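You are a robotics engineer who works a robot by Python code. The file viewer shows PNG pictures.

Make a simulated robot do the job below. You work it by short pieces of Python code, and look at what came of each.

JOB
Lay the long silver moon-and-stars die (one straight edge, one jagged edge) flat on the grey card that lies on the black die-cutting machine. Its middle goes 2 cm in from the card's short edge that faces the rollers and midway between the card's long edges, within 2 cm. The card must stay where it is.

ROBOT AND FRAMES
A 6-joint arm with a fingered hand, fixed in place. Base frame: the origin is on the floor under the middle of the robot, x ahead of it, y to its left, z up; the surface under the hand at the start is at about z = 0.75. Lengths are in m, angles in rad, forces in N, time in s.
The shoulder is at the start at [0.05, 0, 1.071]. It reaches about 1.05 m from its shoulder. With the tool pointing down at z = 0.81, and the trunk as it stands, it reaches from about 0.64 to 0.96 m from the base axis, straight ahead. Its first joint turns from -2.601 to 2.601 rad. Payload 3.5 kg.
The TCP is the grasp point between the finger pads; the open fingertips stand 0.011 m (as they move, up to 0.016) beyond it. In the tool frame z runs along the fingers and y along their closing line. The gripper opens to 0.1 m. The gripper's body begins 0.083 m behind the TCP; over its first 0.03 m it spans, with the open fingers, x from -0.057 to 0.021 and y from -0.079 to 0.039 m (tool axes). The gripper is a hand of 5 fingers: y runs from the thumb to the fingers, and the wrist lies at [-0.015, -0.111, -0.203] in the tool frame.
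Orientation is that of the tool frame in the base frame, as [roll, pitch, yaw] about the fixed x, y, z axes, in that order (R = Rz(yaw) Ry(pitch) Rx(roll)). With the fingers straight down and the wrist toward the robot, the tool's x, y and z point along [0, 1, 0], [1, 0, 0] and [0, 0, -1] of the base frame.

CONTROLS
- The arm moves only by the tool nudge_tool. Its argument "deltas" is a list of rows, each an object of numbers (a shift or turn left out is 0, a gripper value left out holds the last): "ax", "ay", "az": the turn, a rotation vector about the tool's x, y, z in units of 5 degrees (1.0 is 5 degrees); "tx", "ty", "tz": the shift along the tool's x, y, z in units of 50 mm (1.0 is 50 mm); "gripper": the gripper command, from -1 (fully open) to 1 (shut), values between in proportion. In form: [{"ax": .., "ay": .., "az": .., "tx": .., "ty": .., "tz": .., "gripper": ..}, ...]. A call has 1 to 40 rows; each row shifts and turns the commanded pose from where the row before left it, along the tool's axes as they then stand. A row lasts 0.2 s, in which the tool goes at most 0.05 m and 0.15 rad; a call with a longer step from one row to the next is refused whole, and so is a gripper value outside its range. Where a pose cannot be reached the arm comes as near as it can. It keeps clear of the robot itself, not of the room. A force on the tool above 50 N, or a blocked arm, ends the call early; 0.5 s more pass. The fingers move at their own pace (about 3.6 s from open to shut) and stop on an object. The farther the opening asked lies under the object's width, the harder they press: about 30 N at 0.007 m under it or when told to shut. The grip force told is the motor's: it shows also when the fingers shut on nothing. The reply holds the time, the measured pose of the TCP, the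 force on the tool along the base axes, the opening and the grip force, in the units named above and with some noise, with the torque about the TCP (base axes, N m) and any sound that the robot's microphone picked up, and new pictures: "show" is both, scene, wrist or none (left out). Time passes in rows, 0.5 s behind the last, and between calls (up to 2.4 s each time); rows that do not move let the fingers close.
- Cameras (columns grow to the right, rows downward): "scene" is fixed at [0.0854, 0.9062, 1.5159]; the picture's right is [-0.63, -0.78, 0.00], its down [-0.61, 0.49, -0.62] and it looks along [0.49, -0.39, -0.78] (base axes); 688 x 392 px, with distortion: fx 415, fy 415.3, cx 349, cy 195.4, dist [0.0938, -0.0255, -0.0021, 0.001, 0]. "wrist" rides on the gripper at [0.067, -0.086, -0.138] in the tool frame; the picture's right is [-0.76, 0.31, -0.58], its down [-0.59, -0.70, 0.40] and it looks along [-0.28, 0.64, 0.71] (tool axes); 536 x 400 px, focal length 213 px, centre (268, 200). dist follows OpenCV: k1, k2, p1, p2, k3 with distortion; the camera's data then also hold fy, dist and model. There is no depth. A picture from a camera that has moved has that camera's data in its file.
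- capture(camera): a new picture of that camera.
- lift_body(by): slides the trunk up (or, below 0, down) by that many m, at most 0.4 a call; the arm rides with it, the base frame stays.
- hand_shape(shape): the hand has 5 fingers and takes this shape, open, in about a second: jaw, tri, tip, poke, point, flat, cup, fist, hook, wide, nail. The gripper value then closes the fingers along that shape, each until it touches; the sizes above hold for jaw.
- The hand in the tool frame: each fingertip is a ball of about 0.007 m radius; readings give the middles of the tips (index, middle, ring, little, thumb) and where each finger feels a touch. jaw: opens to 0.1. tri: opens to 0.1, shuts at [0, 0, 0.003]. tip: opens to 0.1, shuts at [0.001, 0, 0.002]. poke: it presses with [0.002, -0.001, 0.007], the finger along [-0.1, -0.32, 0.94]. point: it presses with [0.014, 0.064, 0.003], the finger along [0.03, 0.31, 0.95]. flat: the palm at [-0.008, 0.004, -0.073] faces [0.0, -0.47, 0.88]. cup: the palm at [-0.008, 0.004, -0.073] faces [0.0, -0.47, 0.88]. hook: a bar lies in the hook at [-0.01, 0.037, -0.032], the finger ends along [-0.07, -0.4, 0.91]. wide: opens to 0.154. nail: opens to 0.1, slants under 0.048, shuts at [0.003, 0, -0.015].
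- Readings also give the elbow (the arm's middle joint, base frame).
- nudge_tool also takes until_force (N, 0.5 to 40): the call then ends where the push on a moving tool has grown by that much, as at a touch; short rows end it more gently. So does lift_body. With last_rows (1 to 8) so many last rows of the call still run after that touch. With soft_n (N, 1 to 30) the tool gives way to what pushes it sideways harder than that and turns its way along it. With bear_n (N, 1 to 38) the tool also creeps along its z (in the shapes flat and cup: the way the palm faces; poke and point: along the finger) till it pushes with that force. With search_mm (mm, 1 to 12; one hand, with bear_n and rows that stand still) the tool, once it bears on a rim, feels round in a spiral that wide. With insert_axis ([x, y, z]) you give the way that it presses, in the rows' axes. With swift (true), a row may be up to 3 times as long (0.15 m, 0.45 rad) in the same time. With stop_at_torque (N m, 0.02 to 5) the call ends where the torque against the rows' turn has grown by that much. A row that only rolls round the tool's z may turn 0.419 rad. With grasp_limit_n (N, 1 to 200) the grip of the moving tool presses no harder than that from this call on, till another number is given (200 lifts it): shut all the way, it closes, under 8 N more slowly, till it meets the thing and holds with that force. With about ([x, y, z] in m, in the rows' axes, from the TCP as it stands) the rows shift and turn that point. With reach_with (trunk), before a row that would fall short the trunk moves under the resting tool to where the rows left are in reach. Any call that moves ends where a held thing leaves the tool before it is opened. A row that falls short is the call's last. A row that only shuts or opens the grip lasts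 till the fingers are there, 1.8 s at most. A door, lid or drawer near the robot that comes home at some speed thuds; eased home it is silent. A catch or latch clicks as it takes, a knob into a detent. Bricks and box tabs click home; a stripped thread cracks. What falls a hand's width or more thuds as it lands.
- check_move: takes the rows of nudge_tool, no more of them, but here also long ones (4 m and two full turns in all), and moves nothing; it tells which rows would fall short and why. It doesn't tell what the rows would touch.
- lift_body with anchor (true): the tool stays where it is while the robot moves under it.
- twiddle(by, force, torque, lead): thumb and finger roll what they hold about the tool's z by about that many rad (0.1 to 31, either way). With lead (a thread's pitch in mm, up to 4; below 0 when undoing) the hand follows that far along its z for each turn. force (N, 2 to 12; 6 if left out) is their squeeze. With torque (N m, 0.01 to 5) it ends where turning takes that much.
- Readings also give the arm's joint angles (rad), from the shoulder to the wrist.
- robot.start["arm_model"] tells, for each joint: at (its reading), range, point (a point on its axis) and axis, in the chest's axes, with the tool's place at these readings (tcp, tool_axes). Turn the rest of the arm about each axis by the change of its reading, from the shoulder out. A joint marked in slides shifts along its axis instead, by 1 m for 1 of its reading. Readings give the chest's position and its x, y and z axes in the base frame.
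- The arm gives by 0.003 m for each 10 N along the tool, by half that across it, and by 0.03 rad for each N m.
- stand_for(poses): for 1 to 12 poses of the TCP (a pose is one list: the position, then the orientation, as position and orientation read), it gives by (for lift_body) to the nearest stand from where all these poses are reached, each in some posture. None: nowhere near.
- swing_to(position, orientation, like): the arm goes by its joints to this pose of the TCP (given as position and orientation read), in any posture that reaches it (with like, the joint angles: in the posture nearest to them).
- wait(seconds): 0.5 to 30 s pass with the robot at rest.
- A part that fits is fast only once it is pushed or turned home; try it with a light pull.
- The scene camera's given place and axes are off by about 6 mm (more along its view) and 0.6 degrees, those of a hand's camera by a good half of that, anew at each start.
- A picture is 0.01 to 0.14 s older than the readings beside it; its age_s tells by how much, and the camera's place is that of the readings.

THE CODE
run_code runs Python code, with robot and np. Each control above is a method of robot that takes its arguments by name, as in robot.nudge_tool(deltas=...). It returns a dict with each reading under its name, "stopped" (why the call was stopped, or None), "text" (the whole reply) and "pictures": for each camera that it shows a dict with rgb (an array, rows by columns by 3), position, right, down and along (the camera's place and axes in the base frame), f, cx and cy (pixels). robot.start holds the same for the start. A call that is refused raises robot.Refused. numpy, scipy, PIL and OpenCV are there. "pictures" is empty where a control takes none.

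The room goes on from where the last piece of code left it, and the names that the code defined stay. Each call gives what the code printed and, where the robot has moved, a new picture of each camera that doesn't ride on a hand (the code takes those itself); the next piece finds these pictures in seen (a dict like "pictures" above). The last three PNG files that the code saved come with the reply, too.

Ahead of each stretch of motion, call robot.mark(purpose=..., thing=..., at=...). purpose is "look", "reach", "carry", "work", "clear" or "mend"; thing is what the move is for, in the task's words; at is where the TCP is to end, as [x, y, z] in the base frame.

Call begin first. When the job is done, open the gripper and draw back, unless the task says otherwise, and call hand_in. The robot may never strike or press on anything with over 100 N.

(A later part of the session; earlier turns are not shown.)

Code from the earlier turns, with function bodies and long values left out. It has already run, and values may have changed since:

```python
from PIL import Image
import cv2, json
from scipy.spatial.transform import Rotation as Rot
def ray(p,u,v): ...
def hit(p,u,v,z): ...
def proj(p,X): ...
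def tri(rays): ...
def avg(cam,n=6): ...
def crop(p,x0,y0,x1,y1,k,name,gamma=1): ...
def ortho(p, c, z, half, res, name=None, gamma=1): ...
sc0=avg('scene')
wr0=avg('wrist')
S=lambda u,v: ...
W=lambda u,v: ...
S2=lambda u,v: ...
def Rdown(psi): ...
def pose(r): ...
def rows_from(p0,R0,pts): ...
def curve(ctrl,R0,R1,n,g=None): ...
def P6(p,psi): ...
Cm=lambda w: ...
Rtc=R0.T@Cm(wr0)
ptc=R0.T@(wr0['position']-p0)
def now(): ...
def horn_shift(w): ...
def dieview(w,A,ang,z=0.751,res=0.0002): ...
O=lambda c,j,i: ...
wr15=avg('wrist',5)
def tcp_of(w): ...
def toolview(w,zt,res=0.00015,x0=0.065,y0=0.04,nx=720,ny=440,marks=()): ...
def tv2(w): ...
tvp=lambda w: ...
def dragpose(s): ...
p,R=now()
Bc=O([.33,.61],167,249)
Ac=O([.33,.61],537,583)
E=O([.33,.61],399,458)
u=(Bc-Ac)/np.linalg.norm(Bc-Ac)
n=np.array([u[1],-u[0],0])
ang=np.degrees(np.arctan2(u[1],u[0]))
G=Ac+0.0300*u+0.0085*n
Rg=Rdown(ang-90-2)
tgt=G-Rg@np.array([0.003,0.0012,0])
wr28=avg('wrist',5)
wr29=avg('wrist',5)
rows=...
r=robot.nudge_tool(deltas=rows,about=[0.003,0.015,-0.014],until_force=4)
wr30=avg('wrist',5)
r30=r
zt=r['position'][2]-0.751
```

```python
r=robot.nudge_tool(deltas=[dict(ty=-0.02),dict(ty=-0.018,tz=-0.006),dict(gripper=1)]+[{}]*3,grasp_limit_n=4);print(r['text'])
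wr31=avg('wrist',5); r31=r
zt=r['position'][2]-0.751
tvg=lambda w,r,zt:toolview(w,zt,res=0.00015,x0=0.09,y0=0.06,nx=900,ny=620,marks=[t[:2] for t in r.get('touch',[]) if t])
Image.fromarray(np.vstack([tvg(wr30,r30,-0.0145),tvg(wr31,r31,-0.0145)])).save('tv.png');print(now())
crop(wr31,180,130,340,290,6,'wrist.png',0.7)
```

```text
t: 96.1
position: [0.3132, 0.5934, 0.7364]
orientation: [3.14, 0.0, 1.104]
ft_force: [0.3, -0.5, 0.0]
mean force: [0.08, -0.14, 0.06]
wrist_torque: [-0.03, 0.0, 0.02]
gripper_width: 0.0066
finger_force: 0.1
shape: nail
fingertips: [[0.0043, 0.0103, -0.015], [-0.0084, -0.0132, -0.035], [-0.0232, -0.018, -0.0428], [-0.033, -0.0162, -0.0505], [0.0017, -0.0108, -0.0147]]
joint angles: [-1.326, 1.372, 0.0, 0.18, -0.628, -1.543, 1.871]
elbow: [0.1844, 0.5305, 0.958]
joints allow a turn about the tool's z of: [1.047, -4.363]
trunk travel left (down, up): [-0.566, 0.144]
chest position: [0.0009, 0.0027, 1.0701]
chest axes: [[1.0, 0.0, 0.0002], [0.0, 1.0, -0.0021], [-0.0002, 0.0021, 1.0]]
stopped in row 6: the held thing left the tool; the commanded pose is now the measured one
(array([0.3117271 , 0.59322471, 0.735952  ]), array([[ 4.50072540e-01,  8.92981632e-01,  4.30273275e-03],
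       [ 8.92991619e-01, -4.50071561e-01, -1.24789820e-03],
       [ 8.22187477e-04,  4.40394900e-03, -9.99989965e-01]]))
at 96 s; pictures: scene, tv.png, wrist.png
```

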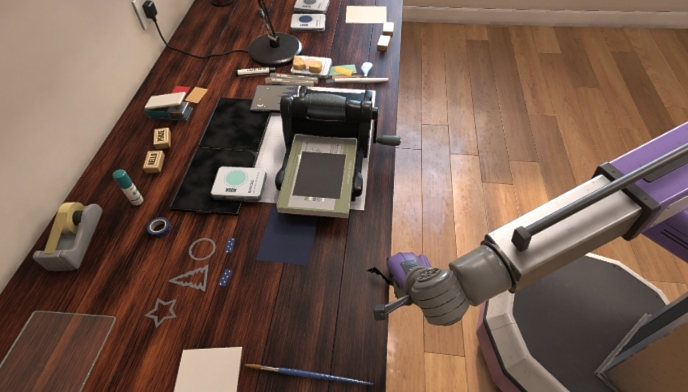

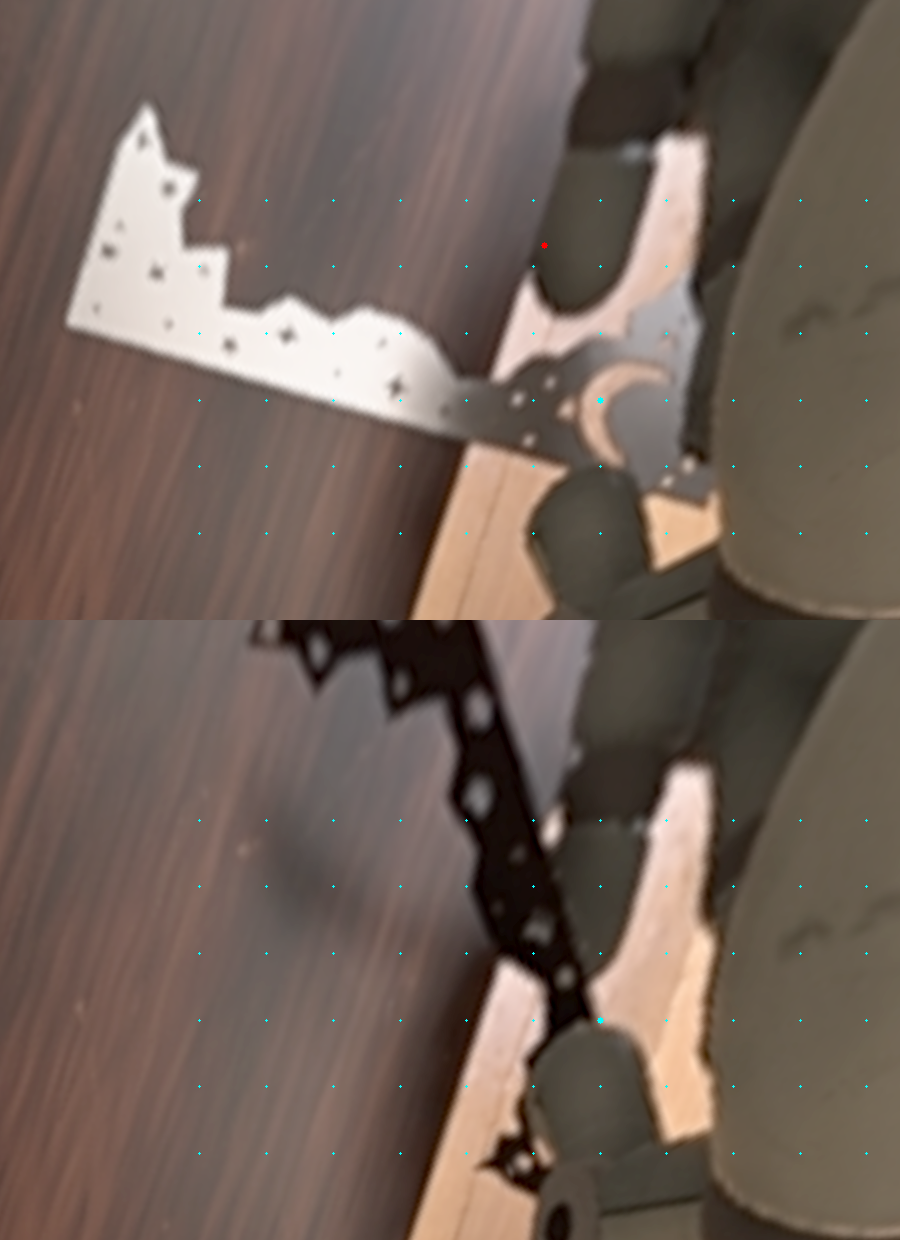

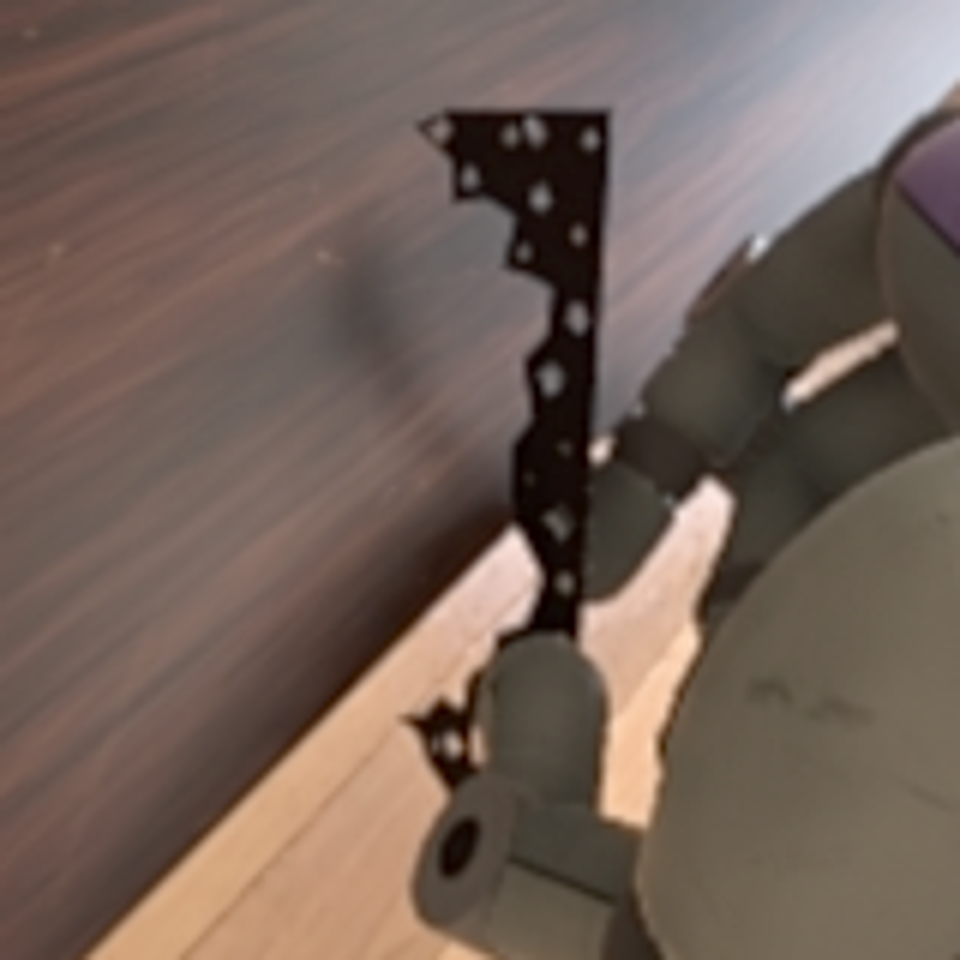

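```python
c=robot.capture(camera='wrist');print(c['text'])
wr32=c['pictures']['wrist']; sc32=robot.capture(camera='scene')['pictures']['scene']
crop(wr32,180,130,340,290,6,'wrist.png',0.5)
crop(sc32,340,230,460,330,8,'scn.png',0.6)
print(np.abs(wr32['rgb'].astype(int)-wr31['rgb']).mean())
```

```text
taken
5.404490049751244
at 96 s; pictures: wrist.png, scn.png
```

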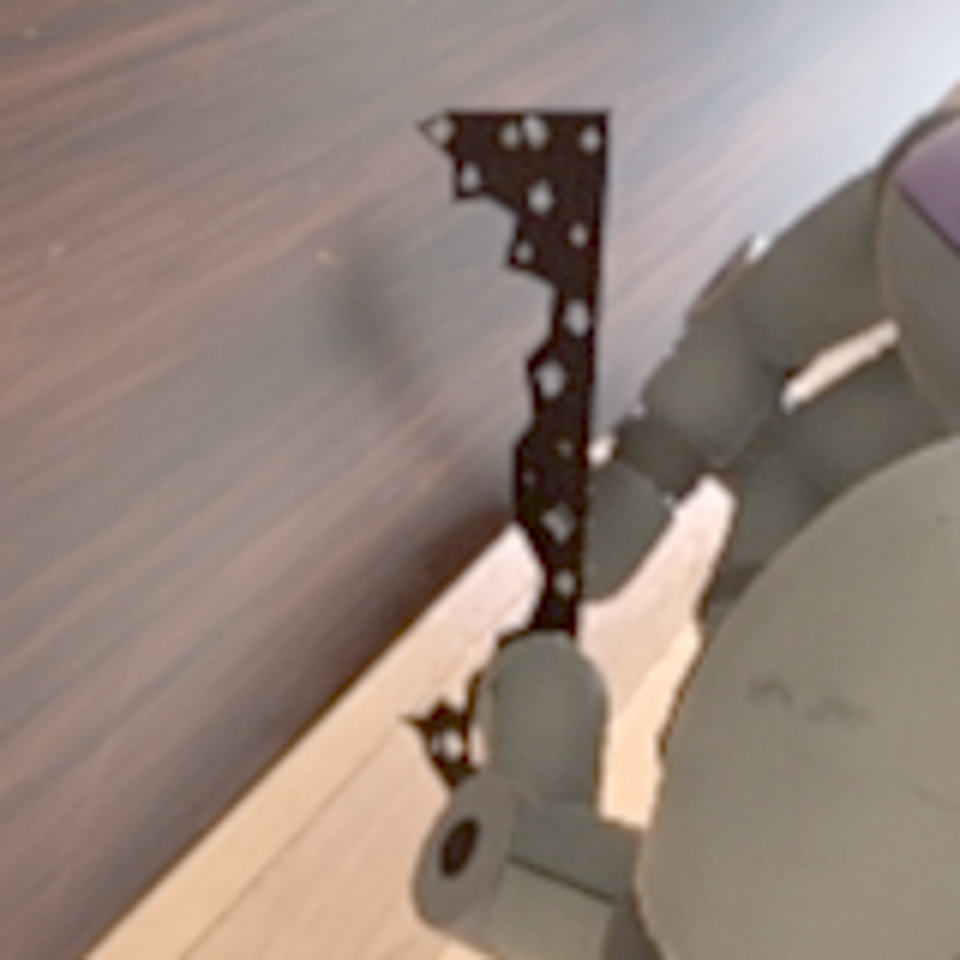

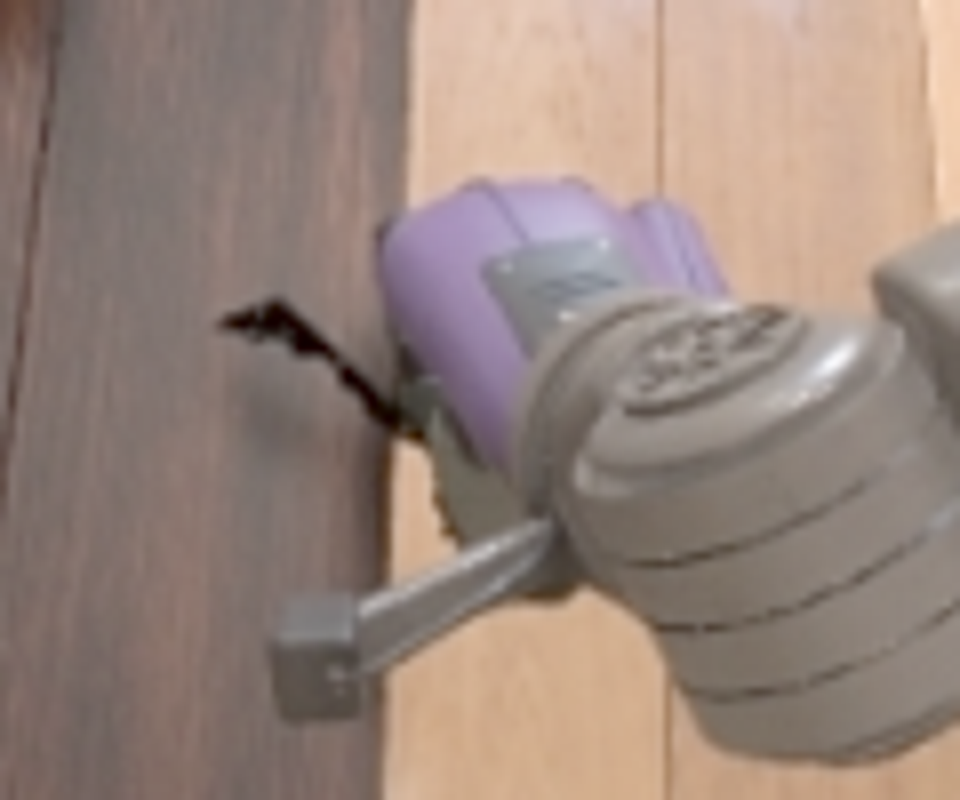

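```python
D=np.array([(99.6,-0.4),(96.6,34.4),(87.2,26.4),(79.4,16.4),(12,34.6),(49.8,4.2),(67.6,6.4),(75.4,3.2),(12,22.2),(88.8,10.6),(90.4,23.2),(40.6,8.2)])/1000
I=np.array([(608,110),(418,126),(455,197),(507,264),(404,719),(559,521),(551,378),(578,318),(447,743),(541,198),(470,178),(542,580)],float)
I=(I+.5)/6-.5+[180,130]
Kw=np.array([[wr32['f'],0,268],[0,wr32['f'],200],[0,0,1]])
def pnp(D,I):
    D3=np.c_[D,np.zeros(len(D))]
    ok,rv,tv,err=cv2.solvePnPGeneric(D3,I,Kw,None,flags=cv2.SOLVEPNP_IPPE);out=[]
    for a,b in zip(rv,tv):
        a,b=cv2.solvePnPRefineLM(D3,I,Kw,None,a,b)
        e=np.sqrt(((cv2.projectPoints(D3,a,b,Kw,None)[0][:,0]-I)**2).mean())
        out.append((Rtc@cv2.Rodrigues(a)[0],Rtc@b[:,0]+ptc,e))
    return out
p,R=now()
for Rd,td,e in pnp(D,I):
    print('err',e);print(Rd.round(3),td.round(4))
    for nm,t in (('index',r31['fingertips'][0]),('thumb',r31['fingertips'][4])): print(nm,(Rd.T@(np.array(t)-td)*1000).round(1))
    for q in [(47.9,10.6),(54,14.5),(48,13),(41,8.5),(33,15.3),(24,21),(12,34.6),(96.6,34.4),(100,0),(0,0)]:
        T=Rd@np.array([q[0],q[1],0])/1000+td;X=p+R@T
        print(q,(T*1000).round(1),'in',round(((X[0]+X[1])-0.9290)/1.414*1000,1),'z',round((X[2]-0.7495)*1000,1),((proj(sc32,X+[.003,.003,0])[0]-[340,230])*8).round())
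```

```text
err 0.5810564311335565
[[ 0.599  0.436  0.672]
 [ 0.557  0.376 -0.741]
 [-0.575  0.818 -0.018]] [-0.0191 -0.0209  0.0036]
index [42.1  6.8 -7.1]
thumb [28.6 -2.1  6.8]
(47.9, 10.6) [ 14.2   9.7 -15.3] in -0.5 z 1.8 [400. 442.]
(54, 14.5) [ 19.6  14.6 -15.6] in 6.1 z 2.2 [375. 428.]
(48, 13) [ 15.3  10.7 -13.4] in 0.8 z -0.1 [395. 443.]
(41, 8.5) [  9.2   5.1 -13.1] in -6.7 z -0.5 [424. 459.]
(33, 15.3) [ 7.3  3.2 -2.9] in -9.1 z -10.6 [430. 482.]
(24, 21) [4.4 0.3 6.9] in -12.7 z -20.5 [441. 508.]
(12, 34.6) [ 3.2 -1.2 25. ] in -14.4 z -38.5 [441. 543.]
(96.6, 34.4) [ 53.8  45.8 -23.9] in 48.3 z 10.6 [214. 327.]
(100, 0) [ 40.8  34.8 -54. ] in 32.5 z 40.6 [280. 298.]
(0, 0) [-19.1 -20.9   3.6] in -41.7 z -17.2 [557. 562.]
err 3.076097228748534
[[ 0.558  0.771 -0.305]
 [ 0.69  -0.636 -0.345]
 [-0.46  -0.018 -0.888]] [-0.0261  0.      0.0214]
index [40.9 17.6 19.5]
thumb [24.7 29.  27.3]
(47.9, 10.6) [ 8.8 26.3 -0.8] in -0.4 z -12.6 [399. 405.]
(54, 14.5) [15.2 28.1 -3.7] in 6.2 z -9.7 [374. 398.]
(48, 13) [10.7 24.9 -0.9] in 0.9 z -12.5 [393. 411.]
(41, 8.5) [ 3.3 22.9  2.4] in -6.7 z -15.8 [422. 419.]
(33, 15.3) [ 4.1 13.1  5.9] in -9.0 z -19.4 [429. 460.]
(24, 21) [ 3.5  3.2 10. ] in -12.7 z -23.5 [440. 502.]
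(12, 34.6) [  7.3 -13.7  15.3] in -14.4 z -28.9 [443. 575.]
(96.6, 34.4) [ 54.3  44.8 -23.7] in 48.6 z 10.4 [213. 331.]
(100, 0) [ 29.7  69.  -24.6] in 32.8 z 11.4 [283. 229.]
(0, 0) [-26.1   0.   21.4] in -41.8 z -35.0 [551. 511.]
at 96 s; pictures: none, as the robot has not moved
```

```python
robot.mark(purpose='mend',thing='moon-and-stars die',at=[0.314,0.594,0.7355])
r=robot.nudge_tool(deltas=[dict(gripper=1,tx=0.012,ty=0.010,tz=0.008),dict(tx=0.012,ty=0.008,tz=0.008)]+[{}]*3,grasp_limit_n=10);print(r['text'])
wr33=avg('wrist',5); r33=r
crop(wr33,170,130,340,300,6,'wrist.png',0.6)
sc33=avg('scene',4);crop(sc33,340,230,460,330,8,'scn.png',0.6)
```

```text
t: 97.6
position: [0.3137, 0.5934, 0.7352]
orientation: [3.14, 0.0, 1.104]
ft_force: [-0.5, -0.5, 0.7]
mean force: [0.17, 0.08, -0.11]
wrist_torque: [0.01, -0.03, -0.02]
gripper_width: 0.0
finger_force: 10.2
shape: nail
fingertips: [[0.0052, 0.0023, -0.0186], [-0.0076, -0.0159, -0.0437], [-0.0226, -0.0199, -0.0506], [-0.0323, -0.0181, -0.0598], [0.0022, -0.0071, -0.0162]]
touch: [[0.0041, -0.0005, -0.0162], -, -, -, [0.0042, -0.0018, -0.0161]]
joint angles: [-1.325, 1.37, 0.0, 0.18, -0.628, -1.541, 1.869]
elbow: [0.186, 0.5325, 0.958]
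joints allow a turn about the tool's z of: [1.047, -4.363]
trunk travel left (down, up): [-0.566, 0.144]
chest position: [0.0009, 0.0027, 1.0701]
chest axes: [[1.0, 0.0, 0.0002], [0.0, 1.0, -0.0022], [-0.0002, 0.0022, 1.0]]
at 98 s; pictures: scene, wrist.png, scn.png
```

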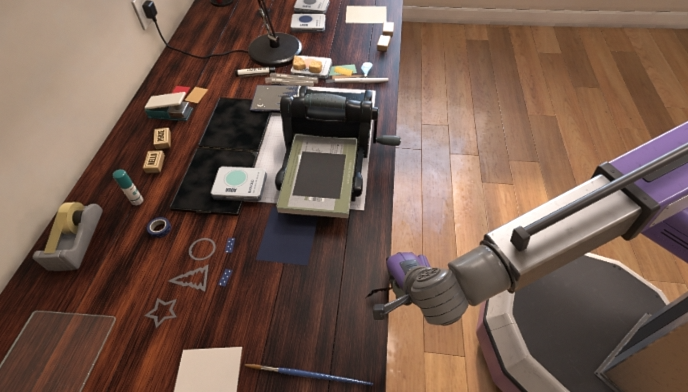

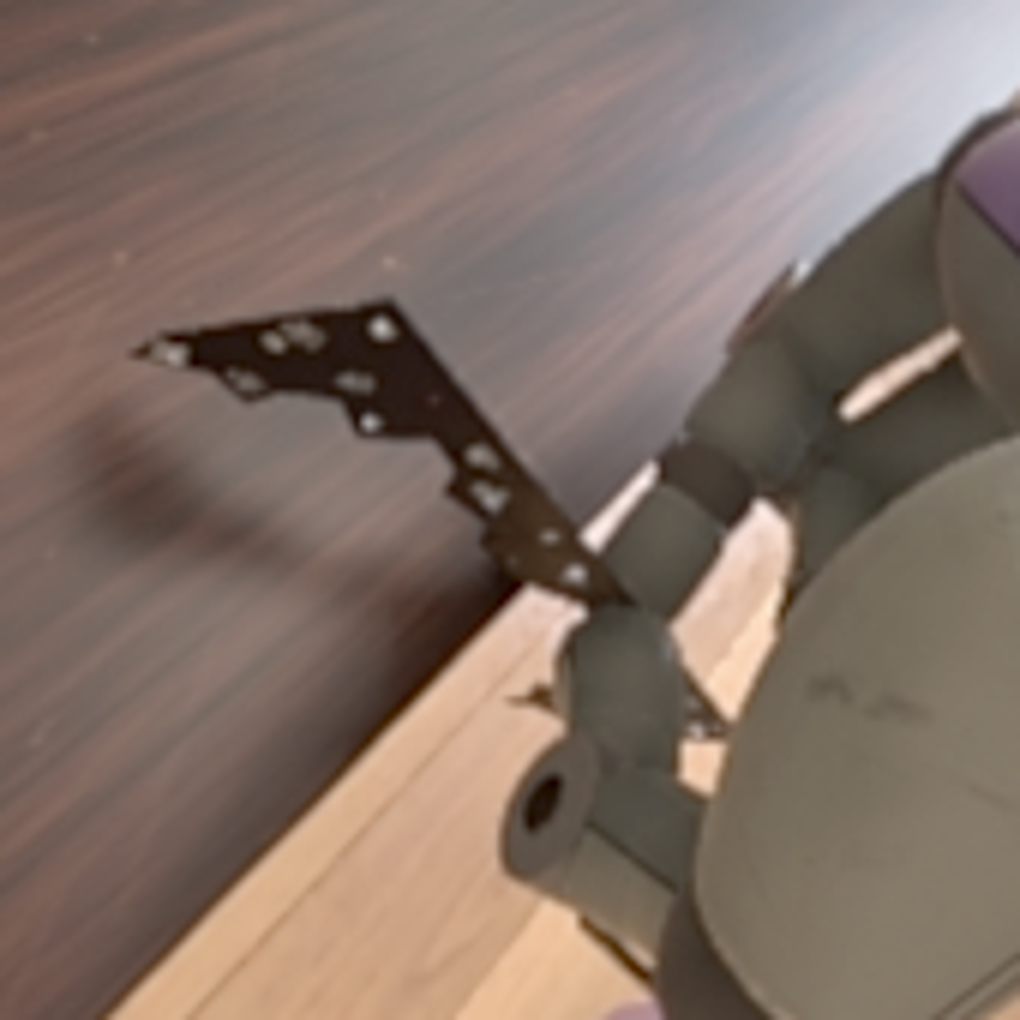

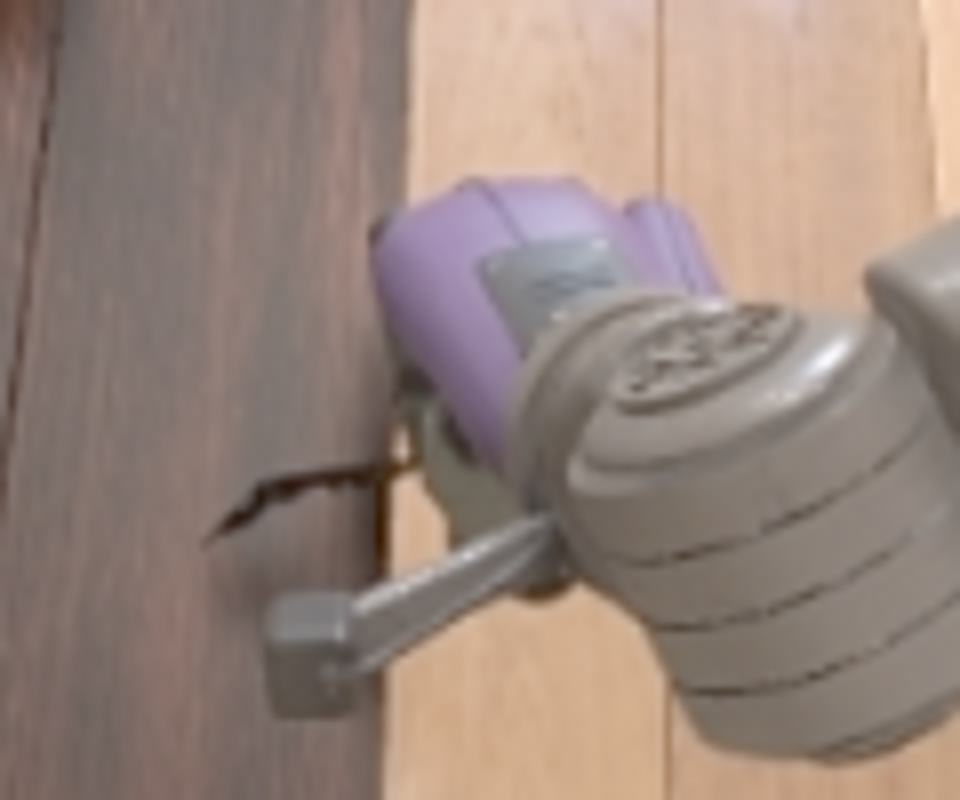

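```python
wr33=avg('wrist',10)
D2=np.array([(99.6,-0.4),(96.6,34.4),(87.2,26.4),(79.4,16.4),(12,34.6),(49.8,4.2),(67.6,6.4),(75.4,3.2),(88.8,10.6),(90.4,23.2)])/1000
I2=np.array([(391,298),(130,353),(250,401),(359,435),(507,699),(575,573),(488,496),(483,456),(355,381),(243,382)],float)
I2=(I2+.5)/6-.5+[170,130]
p,R=now()
sol=pnp(D2,I2)
for Rd,td,e in sol:
    print('err',e);print(Rd.round(3),td.round(4))
    for nm,t in (('index',r33['fingertips'][0]),('thumb',r33['fingertips'][4]),('touch',[0.0042,-0.0011,-0.0161])): print(nm,(Rd.T@(np.array(t)-td)*1000).round(1))
    for q in [(47.9,10.6),(54,14.5),(48,13),(41,8.5),(33,15.3),(24,21),(12,34.6),(96.6,34.4),(100,0),(0,0),(0,22)]:
        T=Rd@np.array([q[0],q[1],0])/1000+td;X=p+R@T
        print(q,(T*1000).round(1),'in',round(((X[0]+X[1])-0.9290)/1.414*1000,1),'z',round((X[2]-0.7495)*1000,1),((proj(sc33,X+[.003,.003,0])[0]-[340,230])*8).round())
Image.fromarray(wr33['rgb']).resize((1072,800),Image.LANCZOS).save('wristfull.png')
```

```text
err 0.4149323815134993
[[ 0.85   0.503 -0.157]
 [-0.173 -0.014 -0.985]
 [-0.497  0.864  0.075]] [-0.0294  0.0067 -0.0003]
index [39.3  1.6 -2.4]
thumb [37.1  2.3  7.5]
touch [37.7  3.3  1.3]
(47.9, 10.6) [ 16.7  -1.7 -15. ] in -0.9 z 0.6 [400. 479.]
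(54, 14.5) [ 23.8  -2.8 -14.6] in 5.6 z 0.2 [373. 489.]
(48, 13) [ 18.   -1.8 -12.9] in 0.3 z -1.5 [394. 484.]
(41, 8.5) [  9.7  -0.5 -13.4] in -7.1 z -1.0 [425. 472.]
(33, 15.3) [ 6.4  0.8 -3.5] in -9.9 z -10.9 [433. 482.]
(24, 21) [1.6 2.3 5.9] in -14.0 z -20.3 [447. 490.]
(12, 34.6) [-1.8  4.2 23.6] in -16.6 z -38.0 [451. 511.]
(96.6, 34.4) [ 70.  -10.5 -18.6] in 47.1 z 4.1 [200. 547.]
(100, 0) [ 55.6 -10.6 -50. ] in 33.4 z 35.6 [263. 479.]
(0, 0) [-29.4   6.7  -0.3] in -42.0 z -14.0 [561. 440.]
(0, 22) [-18.3   6.4  18.7] in -31.6 z -33.0 [512. 483.]
err 4.374094410655682
[[ 0.389  0.843  0.371]
 [ 0.56  -0.536  0.632]
 [ 0.731 -0.038 -0.681]] [ 0.0027 -0.0368 -0.0763]
index [ 65.1 -21.  -13.6]
thumb [ 60.4 -18.6 -22.3]
touch [ 64.6 -20.1 -17.9]
(47.9, 10.6) [ 30.3 -15.7 -41.6] in 7.7 z 27.2 [369. 493.]
(54, 14.5) [ 35.9 -14.3 -37.3] in 13.5 z 22.9 [344. 501.]
(48, 13) [ 32.3 -16.9 -41.7] in 9.3 z 27.2 [362. 500.]
(41, 8.5) [ 25.8 -18.4 -46.6] in 2.6 z 32.1 [392. 491.]
(33, 15.3) [ 28.4 -26.5 -52.7] in 2.6 z 38.2 [392. 513.]
(24, 21) [ 29.7 -34.6 -59.5] in 1.3 z 45.0 [398. 534.]
(12, 34.6) [ 36.5 -48.6 -68.8] in 3.4 z 54.2 [389. 579.]
(96.6, 34.4) [69.3 -1.1 -6.9] in 49.3 z -7.5 [192. 531.]
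(100, 0) [41.6 19.2 -3.1] in 29.3 z -11.2 [280. 443.]
(0, 0) [  2.7 -36.8 -76.3] in -25.1 z 61.8 [521. 488.]
(0, 22) [ 21.2 -48.6 -77.1] in -11.2 z 62.5 [457. 550.]
at 98 s; pictures: wristfull.png
```

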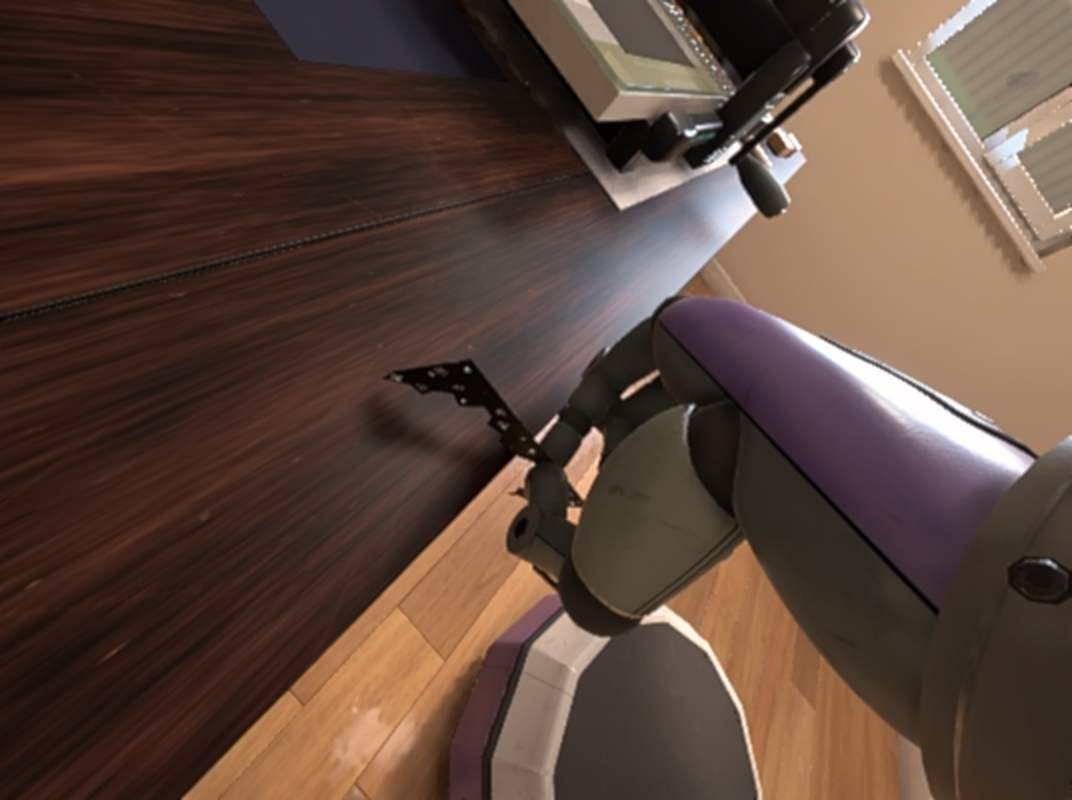

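```python
p,R=now(); inw=np.array([.707,.707,0])
prof=[(0,0.0015),(0,0.005),(0.001,0.010),(0.003,0.017),(0.005,0.025),(0.007,0.033),(0.009,0.040),(0.013,0.045),(0.021,0.047),(0.031,0.047),(0.041,0.046),(0.048,0.045),(0.050,0.0445)]
rows=rows_from(p,R,[(p+inw*a+[0,0,b],R) for a,b in prof])
c=robot.check_move(deltas=rows);print(c['text'])
if 'every row' in c['text']:
    robot.mark(purpose='carry',thing='moon-and-stars die',at=(p+inw*0.05+[0,0,0.0445]).tolist())
    r=robot.nudge_tool(deltas=rows);print(r['text'])
wr34=avg('wrist',8); r34=r
crop(wr34,170,130,340,300,6,'wrist.png',0.5)
sc34=avg('scene',4);crop(sc34,300,230,420,330,8,'scn.png',0.6)
Image.fromarray(wr34['rgb']).resize((1072,800),Image.LANCZOS).save('wristfull.png')
```

```text
every row is in reach
fingertips at the last pose, as now bent (base frame): [[0.355, 0.631, 0.797], [0.332, 0.628, 0.823], [0.322, 0.616, 0.83], [0.319, 0.608, 0.839], [0.344, 0.633, 0.795]]
t: 100.5
position: [0.3504, 0.628, 0.7811]
orientation: [3.14, 0.0, 1.103]
ft_force: [0.1, -0.7, -0.7]
wrist_torque: [0.0, 0.02, 0.02]
gripper_width: 0.0
finger_force: 10.5
shape: nail
fingertips: [[0.0052, 0.0023, -0.0186], [-0.0077, -0.0159, -0.0484], [-0.0219, -0.0204, -0.0548], [-0.0319, -0.0173, -0.0624], [0.0032, -0.0071, -0.0163]]
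touch: [[0.0043, -0.001, -0.0154], -, -, -, [0.0039, -0.0013, -0.0165]]
joint angles: [-1.286, 1.447, 0.0, 0.216, -0.634, -1.581, 1.794]
elbow: [0.2142, 0.5697, 0.9974]
joints allow a turn about the tool's z of: [0.873, -4.014]
trunk travel left (down, up): [-0.566, 0.144]
chest position: [0.001, 0.0029, 1.0701]
chest axes: [[1.0, 0.0, 0.0], [0.0, 1.0, -0.0023], [0.0, 0.0023, 1.0]]
at 100 s; pictures: scene, wrist.png, scn.png, wristfull.png
```

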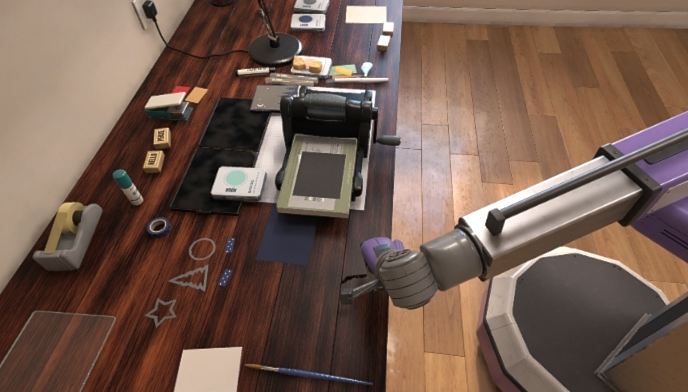

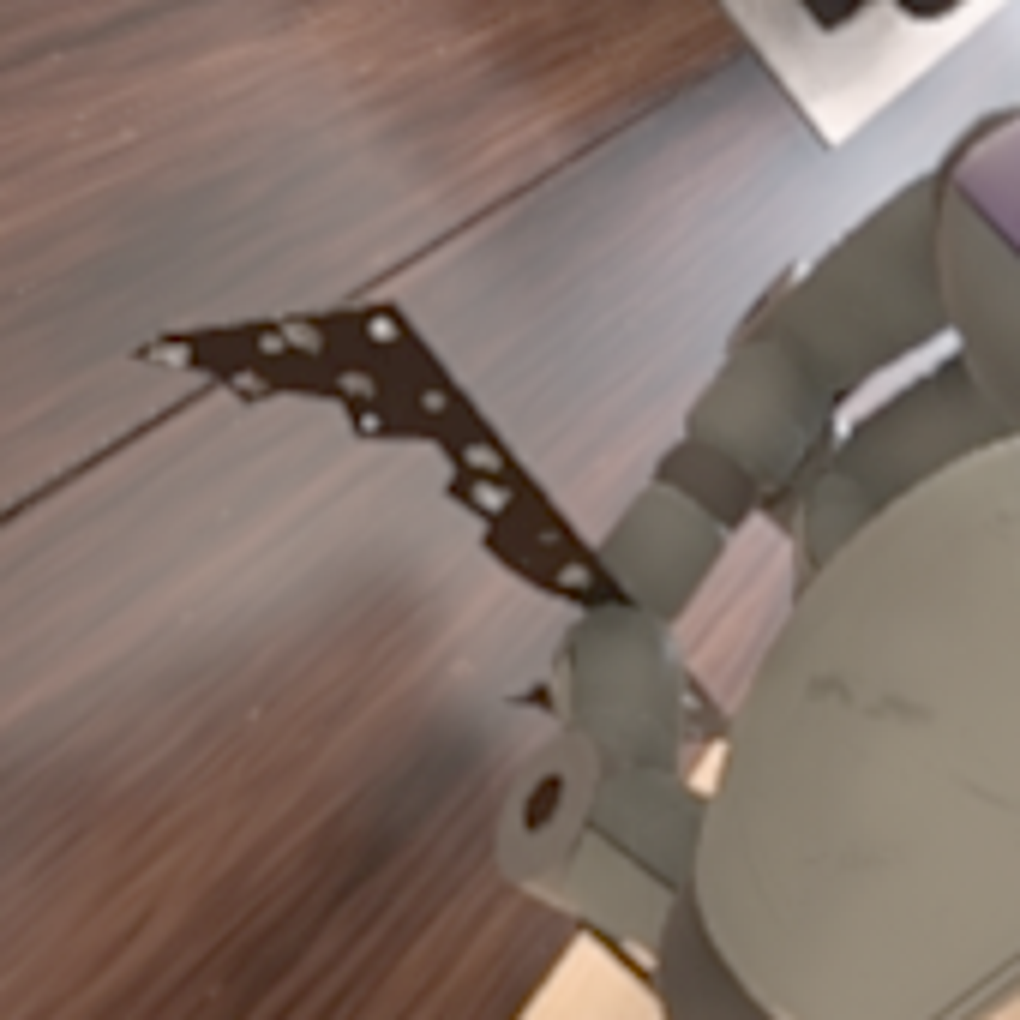

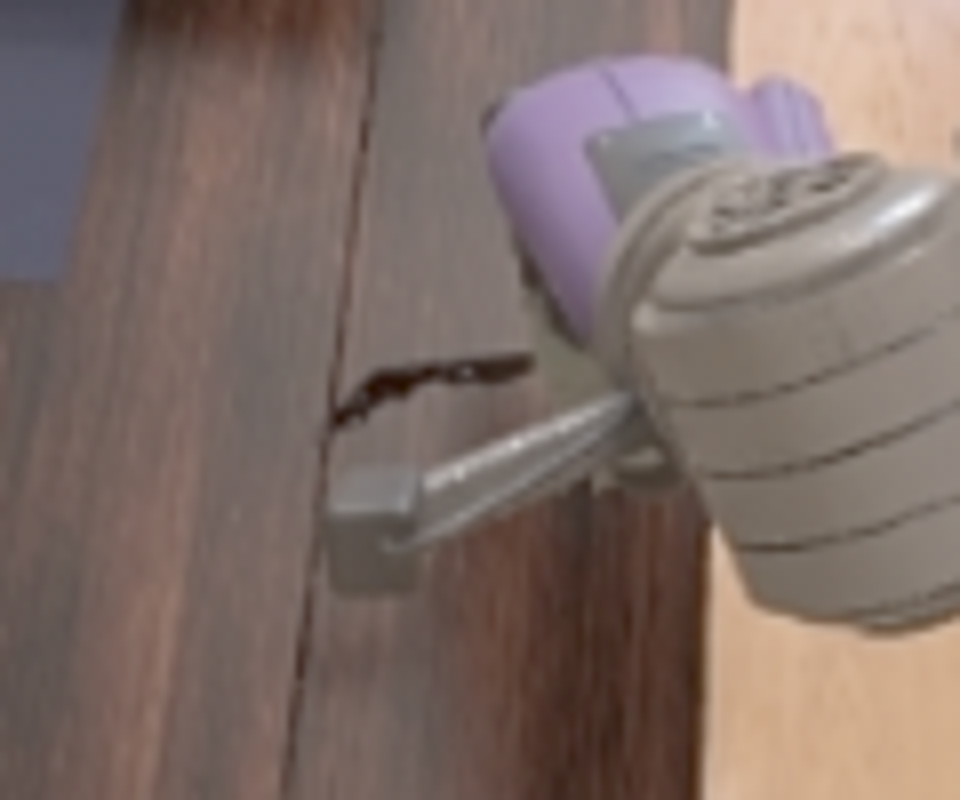

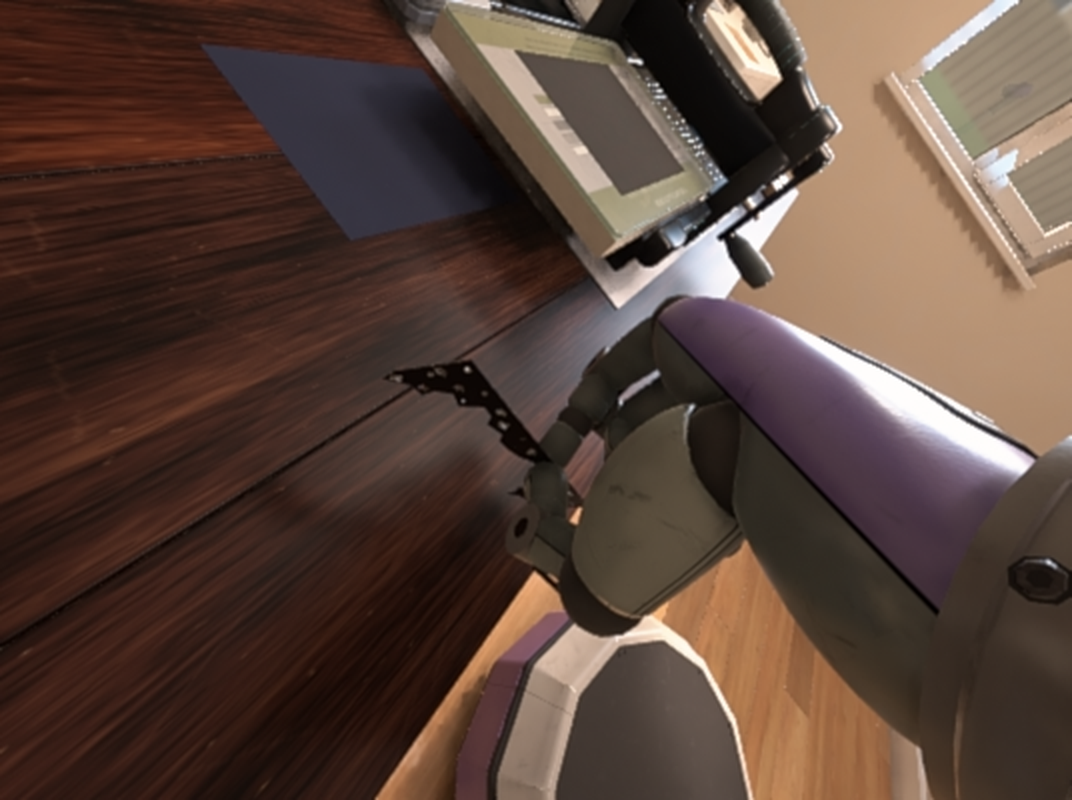

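```python
crop(wr34,240,0,430,130,6,'a.png',0.7)
crop(wr15,310,20,490,170,6,'b.png',0.7)
```

```text
at 100 s; pictures: a.png, b.png
```

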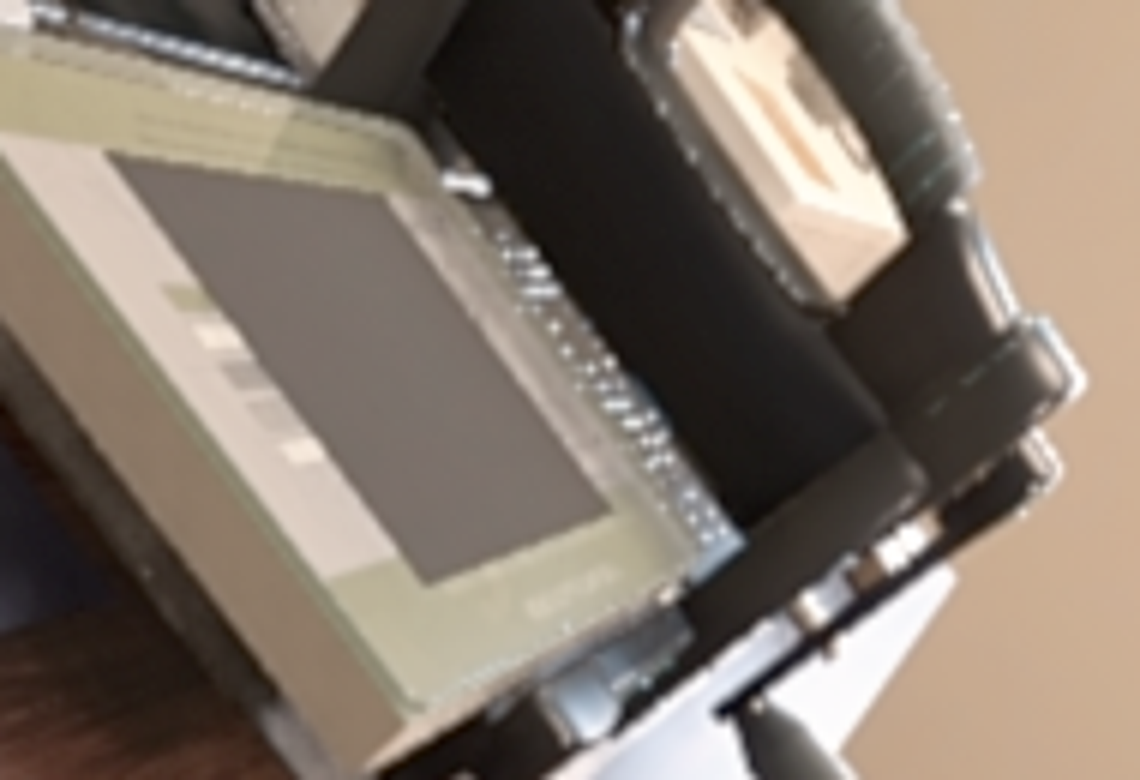

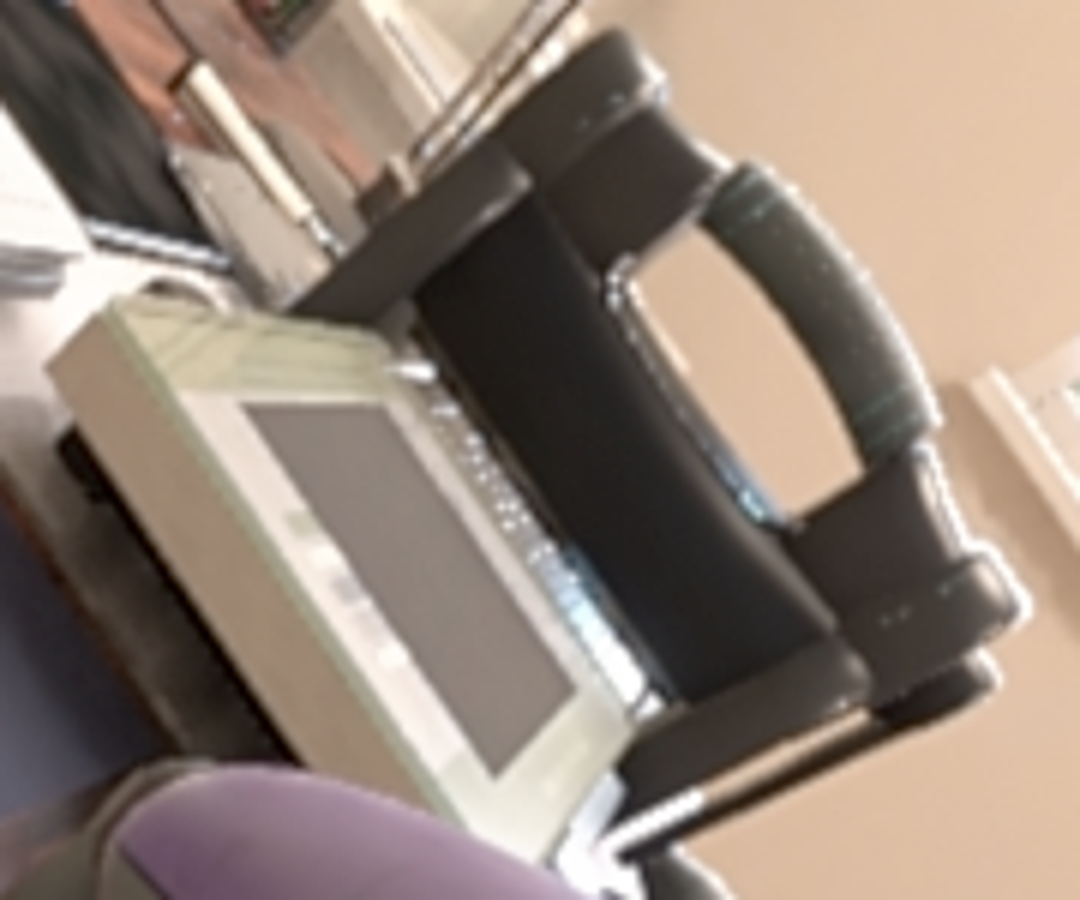

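```python
Fa=lambda u,v:(240+(u+.5)/6-.5,(v+.5)/6-.5); Fb=lambda u,v:(310+(u+.5)/6-.5,20+(v+.5)/6-.5)
obs={'A':[(wr0,W(407,333)),(wr34,Fa(384,196)),(wr15,Fb(384,403)),(sc0,S(298,538))],
'B':[(wr0,W(446,637)),(wr34,Fa(615,510)),(wr15,Fb(577,688)),(sc0,S(601,558))],
'C':[(wr34,Fa(427,587)),(wr15,Fb(495,779)),(sc0,S(559,868))],
'D':[(wr34,Fa(103,151)),(wr15,Fb(241,404)),(sc0,S(228,842))]}
card={}
for k,o in obs.items():
    X,e=tri([ray(w,*q) for w,q in o]);card[k]=X;print(k,X.round(4),np.round(e,4))
    if len(o)==4: X,e=tri([ray(w,*q) for w,q in o[:3]]);print('  wrist only',X.round(4),np.round(e,4))
def Rlay(axis_deg,beta):
    u=np.array([np.cos(np.radians(axis_deg)),np.sin(np.radians(axis_deg)),0]);a=np.array([u[1],-u[0],0]);b=np.radians(beta)
    t=a*np.sin(b)-np.array([0,0,1])*np.cos(b);return np.stack([u,t,np.cross(u,t)],1)
Rd,td,_=sol[0]
def laypose(Rd,td,spike_mid,axis_deg,beta):
    Rw=Rlay(axis_deg,beta);Rt=Rw@Rd.T
    return spike_mid-Rt@(Rd@np.array([0.05,0.0345,0])+td),Rt
p,R=now();pin=Rd@np.array([0.038,0.003,0])+td
for piv in (0,15,30,40):
    Rd2=Rd@Rot.from_euler('z',piv,degrees=True).as_matrix();td2=pin-Rd2@np.array([0.038,0.003,0])
    for beta in (20,35,45):
        P,Rt=laypose(Rd2,td2,np.array([0.662,0.517,0.802]),46,beta)
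        wv=P+Rt@np.array([-0.015,-0.111,-0.203]);cam=P+Rt@ptc
        print(piv,beta,'wrist',wv.round(3),'L',np.linalg.norm(wv[:2]-[0.05,0]).round(3),'cam',cam.round(3),robot.check_move(deltas=rows_from(p,R,[(P,Rt)]))['text'].split('\n')[0][:230])
```

```text
A [0.692  0.5528 0.8136] [0.0008 0.0029 0.0029 0.0064]
  wrist only [0.6909 0.5507 0.8144] [0.0011 0.0007 0.0005]
B [0.6188 0.4804 0.8139] [0.0006 0.003  0.0032 0.0062]
  wrist only [0.6177 0.4786 0.8141] [0.002  0.0009 0.0012]
C [0.5235 0.574  0.8142] [0.0027 0.0025 0.0052]
D [0.5972 0.6463 0.814 ] [0.0018 0.0033 0.0051]
0 20 wrist [0.604 0.689 0.957] L 0.884 cam [0.673 0.668 0.877] would fall short: row 1 (row 1: joint 3 at its end (1 is at the shoulder); short by 0.102 m and 0.262 rad; no clear posture reaches the last pose from here; with reach_with the robot looks for a place from which the rows are in re
0 35 wrist [0.579 0.713 0.91 ] L 0.888 cam [0.662 0.679 0.849] would fall short: row 1 (row 1: joint 3 at its end (1 is at the shoulder); short by 0.115 m and 0.367 rad; no clear posture reaches the last pose from here; with reach_with the robot looks for a place from which the rows are in re
0 45 wrist [0.568 0.724 0.874] L 0.89 cam [0.657 0.684 0.829] would fall short: row 1 (row 1: joint 3, 5 at its end (1 is at the shoulder); short by 0.125 m and 0.436 rad; no clear posture reaches the last pose from here; with reach_with the robot looks for a place from which the rows are in
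15 20 wrist [0.567 0.66  0.975] L 0.838 cam [0.65  0.659 0.906] would fall short: row 1 (row 1: joint 3 at its end (1 is at the shoulder); short by 0.043 m and 0.087 rad; no clear posture reaches the last pose from here; it does with the tool turned by [0.506, -0.087, 0.035] rad about the base
15 35 wrist [0.539 0.687 0.926] L 0.843 cam [0.633 0.675 0.874] would fall short: row 1 (row 1: joint 3 at its end (1 is at the shoulder); short by 0.059 m and 0.157 rad; no clear posture reaches the last pose from here; it does with the tool turned by [0.489, -0.07, 0.157] rad about the base 
15 45 wrist [0.525 0.699 0.888] L 0.846 cam [0.625 0.682 0.85 ] would fall short: row 1 (row 1: joint 3 at its end (1 is at the shoulder); short by 0.073 m and 0.227 rad; no clear posture reaches the last pose from here; with reach_with the robot looks for a place from which the rows are in re
30 20 wrist [0.53  0.625 0.981] L 0.788 cam [0.623 0.643 0.928] every row is in reach
30 35 wrist [0.501 0.653 0.931] L 0.794 cam [0.602 0.663 0.894] every row is in reach
30 45 wrist [0.487 0.666 0.892] L 0.797 cam [0.592 0.672 0.867] every row is in reach
40 20 wrist [0.508 0.6   0.977] L 0.754 cam [0.604 0.629 0.938] every row is in reach
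40 35 wrist [0.479 0.627 0.928] L 0.76 cam [0.582 0.651 0.903] every row is in reach
40 45 wrist [0.466 0.64  0.89 ] L 0.763 cam [0.571 0.661 0.875] every row is in reach
at 100 s; pictures: scene
```

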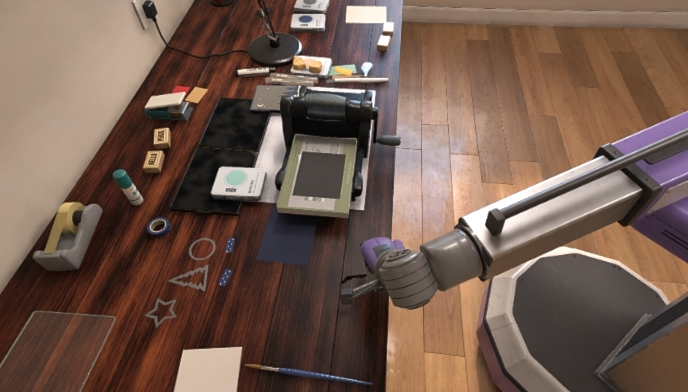

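```python
p,R=now()
nrm=R@Rd[:,2]; d=np.cross([0,0,1],nrm); d/=np.linalg.norm(d); d*=np.sign(d@(R@Rd[:,0])); print(d,p)
pin0=p+R@pin; axis=np.cross(d,[0,0,1])   # positive turn raises the leading side
def pv(s,dz,deg):
    Rs=Rot.from_rotvec(axis*np.radians(deg)).as_matrix()@R
    return (pin0+d*s+[0,0,-dz]-Rs@pin,Rs)
print('pinch height',pin0[2]-0.7495)
h=pin0[2]-0.7495
pts=[pv(0.001,0.002,0),pv(0.003,h-0.0425,0)]+[pv(0.003+0.045*i/12,h-0.0425+0.009*i/12,0) for i in range(1,13)]
robot.mark(purpose='mend',thing='moon-and-stars die',at=pts[-1][0].tolist())
r=robot.nudge_tool(deltas=rows_from(p,R,pts),until_force=7);print(r['text'])
wr35=avg('wrist',8); r35=r
crop(wr35,160,130,340,300,6,'wrist.png',0.5)
sc35=avg('scene',4);crop(sc35,280,230,400,330,8,'scn.png',0.6)
```

```text
[ 0.30623376  0.95195634 -0.        ] [0.3483613  0.628041   0.78015881]
pinch height 0.04727511646050808
t: 103.6
position: [0.3644, 0.6728, 0.7663]
orientation: [3.14, 0.0, 1.103]
ft_force: [-0.1, 0.3, 0.9]
wrist_torque: [0.0, 0.0, 0.01]
gripper_width: 0.0
finger_force: 10.0
shape: nail
fingertips: [[0.0052, 0.0023, -0.0186], [-0.0077, -0.0159, -0.0484], [-0.0219, -0.0204, -0.0548], [-0.0319, -0.0173, -0.0624], [0.0015, -0.0075, -0.0162]]
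touch: [[0.003, -0.001, -0.0164], -, -, -, [0.004, -0.0024, -0.0162]]
joint angles: [-1.286, 1.436, 0.0, 0.265, -0.634, -1.573, 1.799]
elbow: [0.2327, 0.6128, 0.9835]
joints allow a turn about the tool's z of: [0.698, -3.491]
trunk travel left (down, up): [-0.566, 0.144]
chest position: [0.001, 0.0029, 1.0701]
chest axes: [[1.0, 0.0, 0.0001], [0.0, 1.0, -0.0023], [-0.0001, 0.0023, 1.0]]
at 104 s; pictures: scene, wrist.png, scn.png
```

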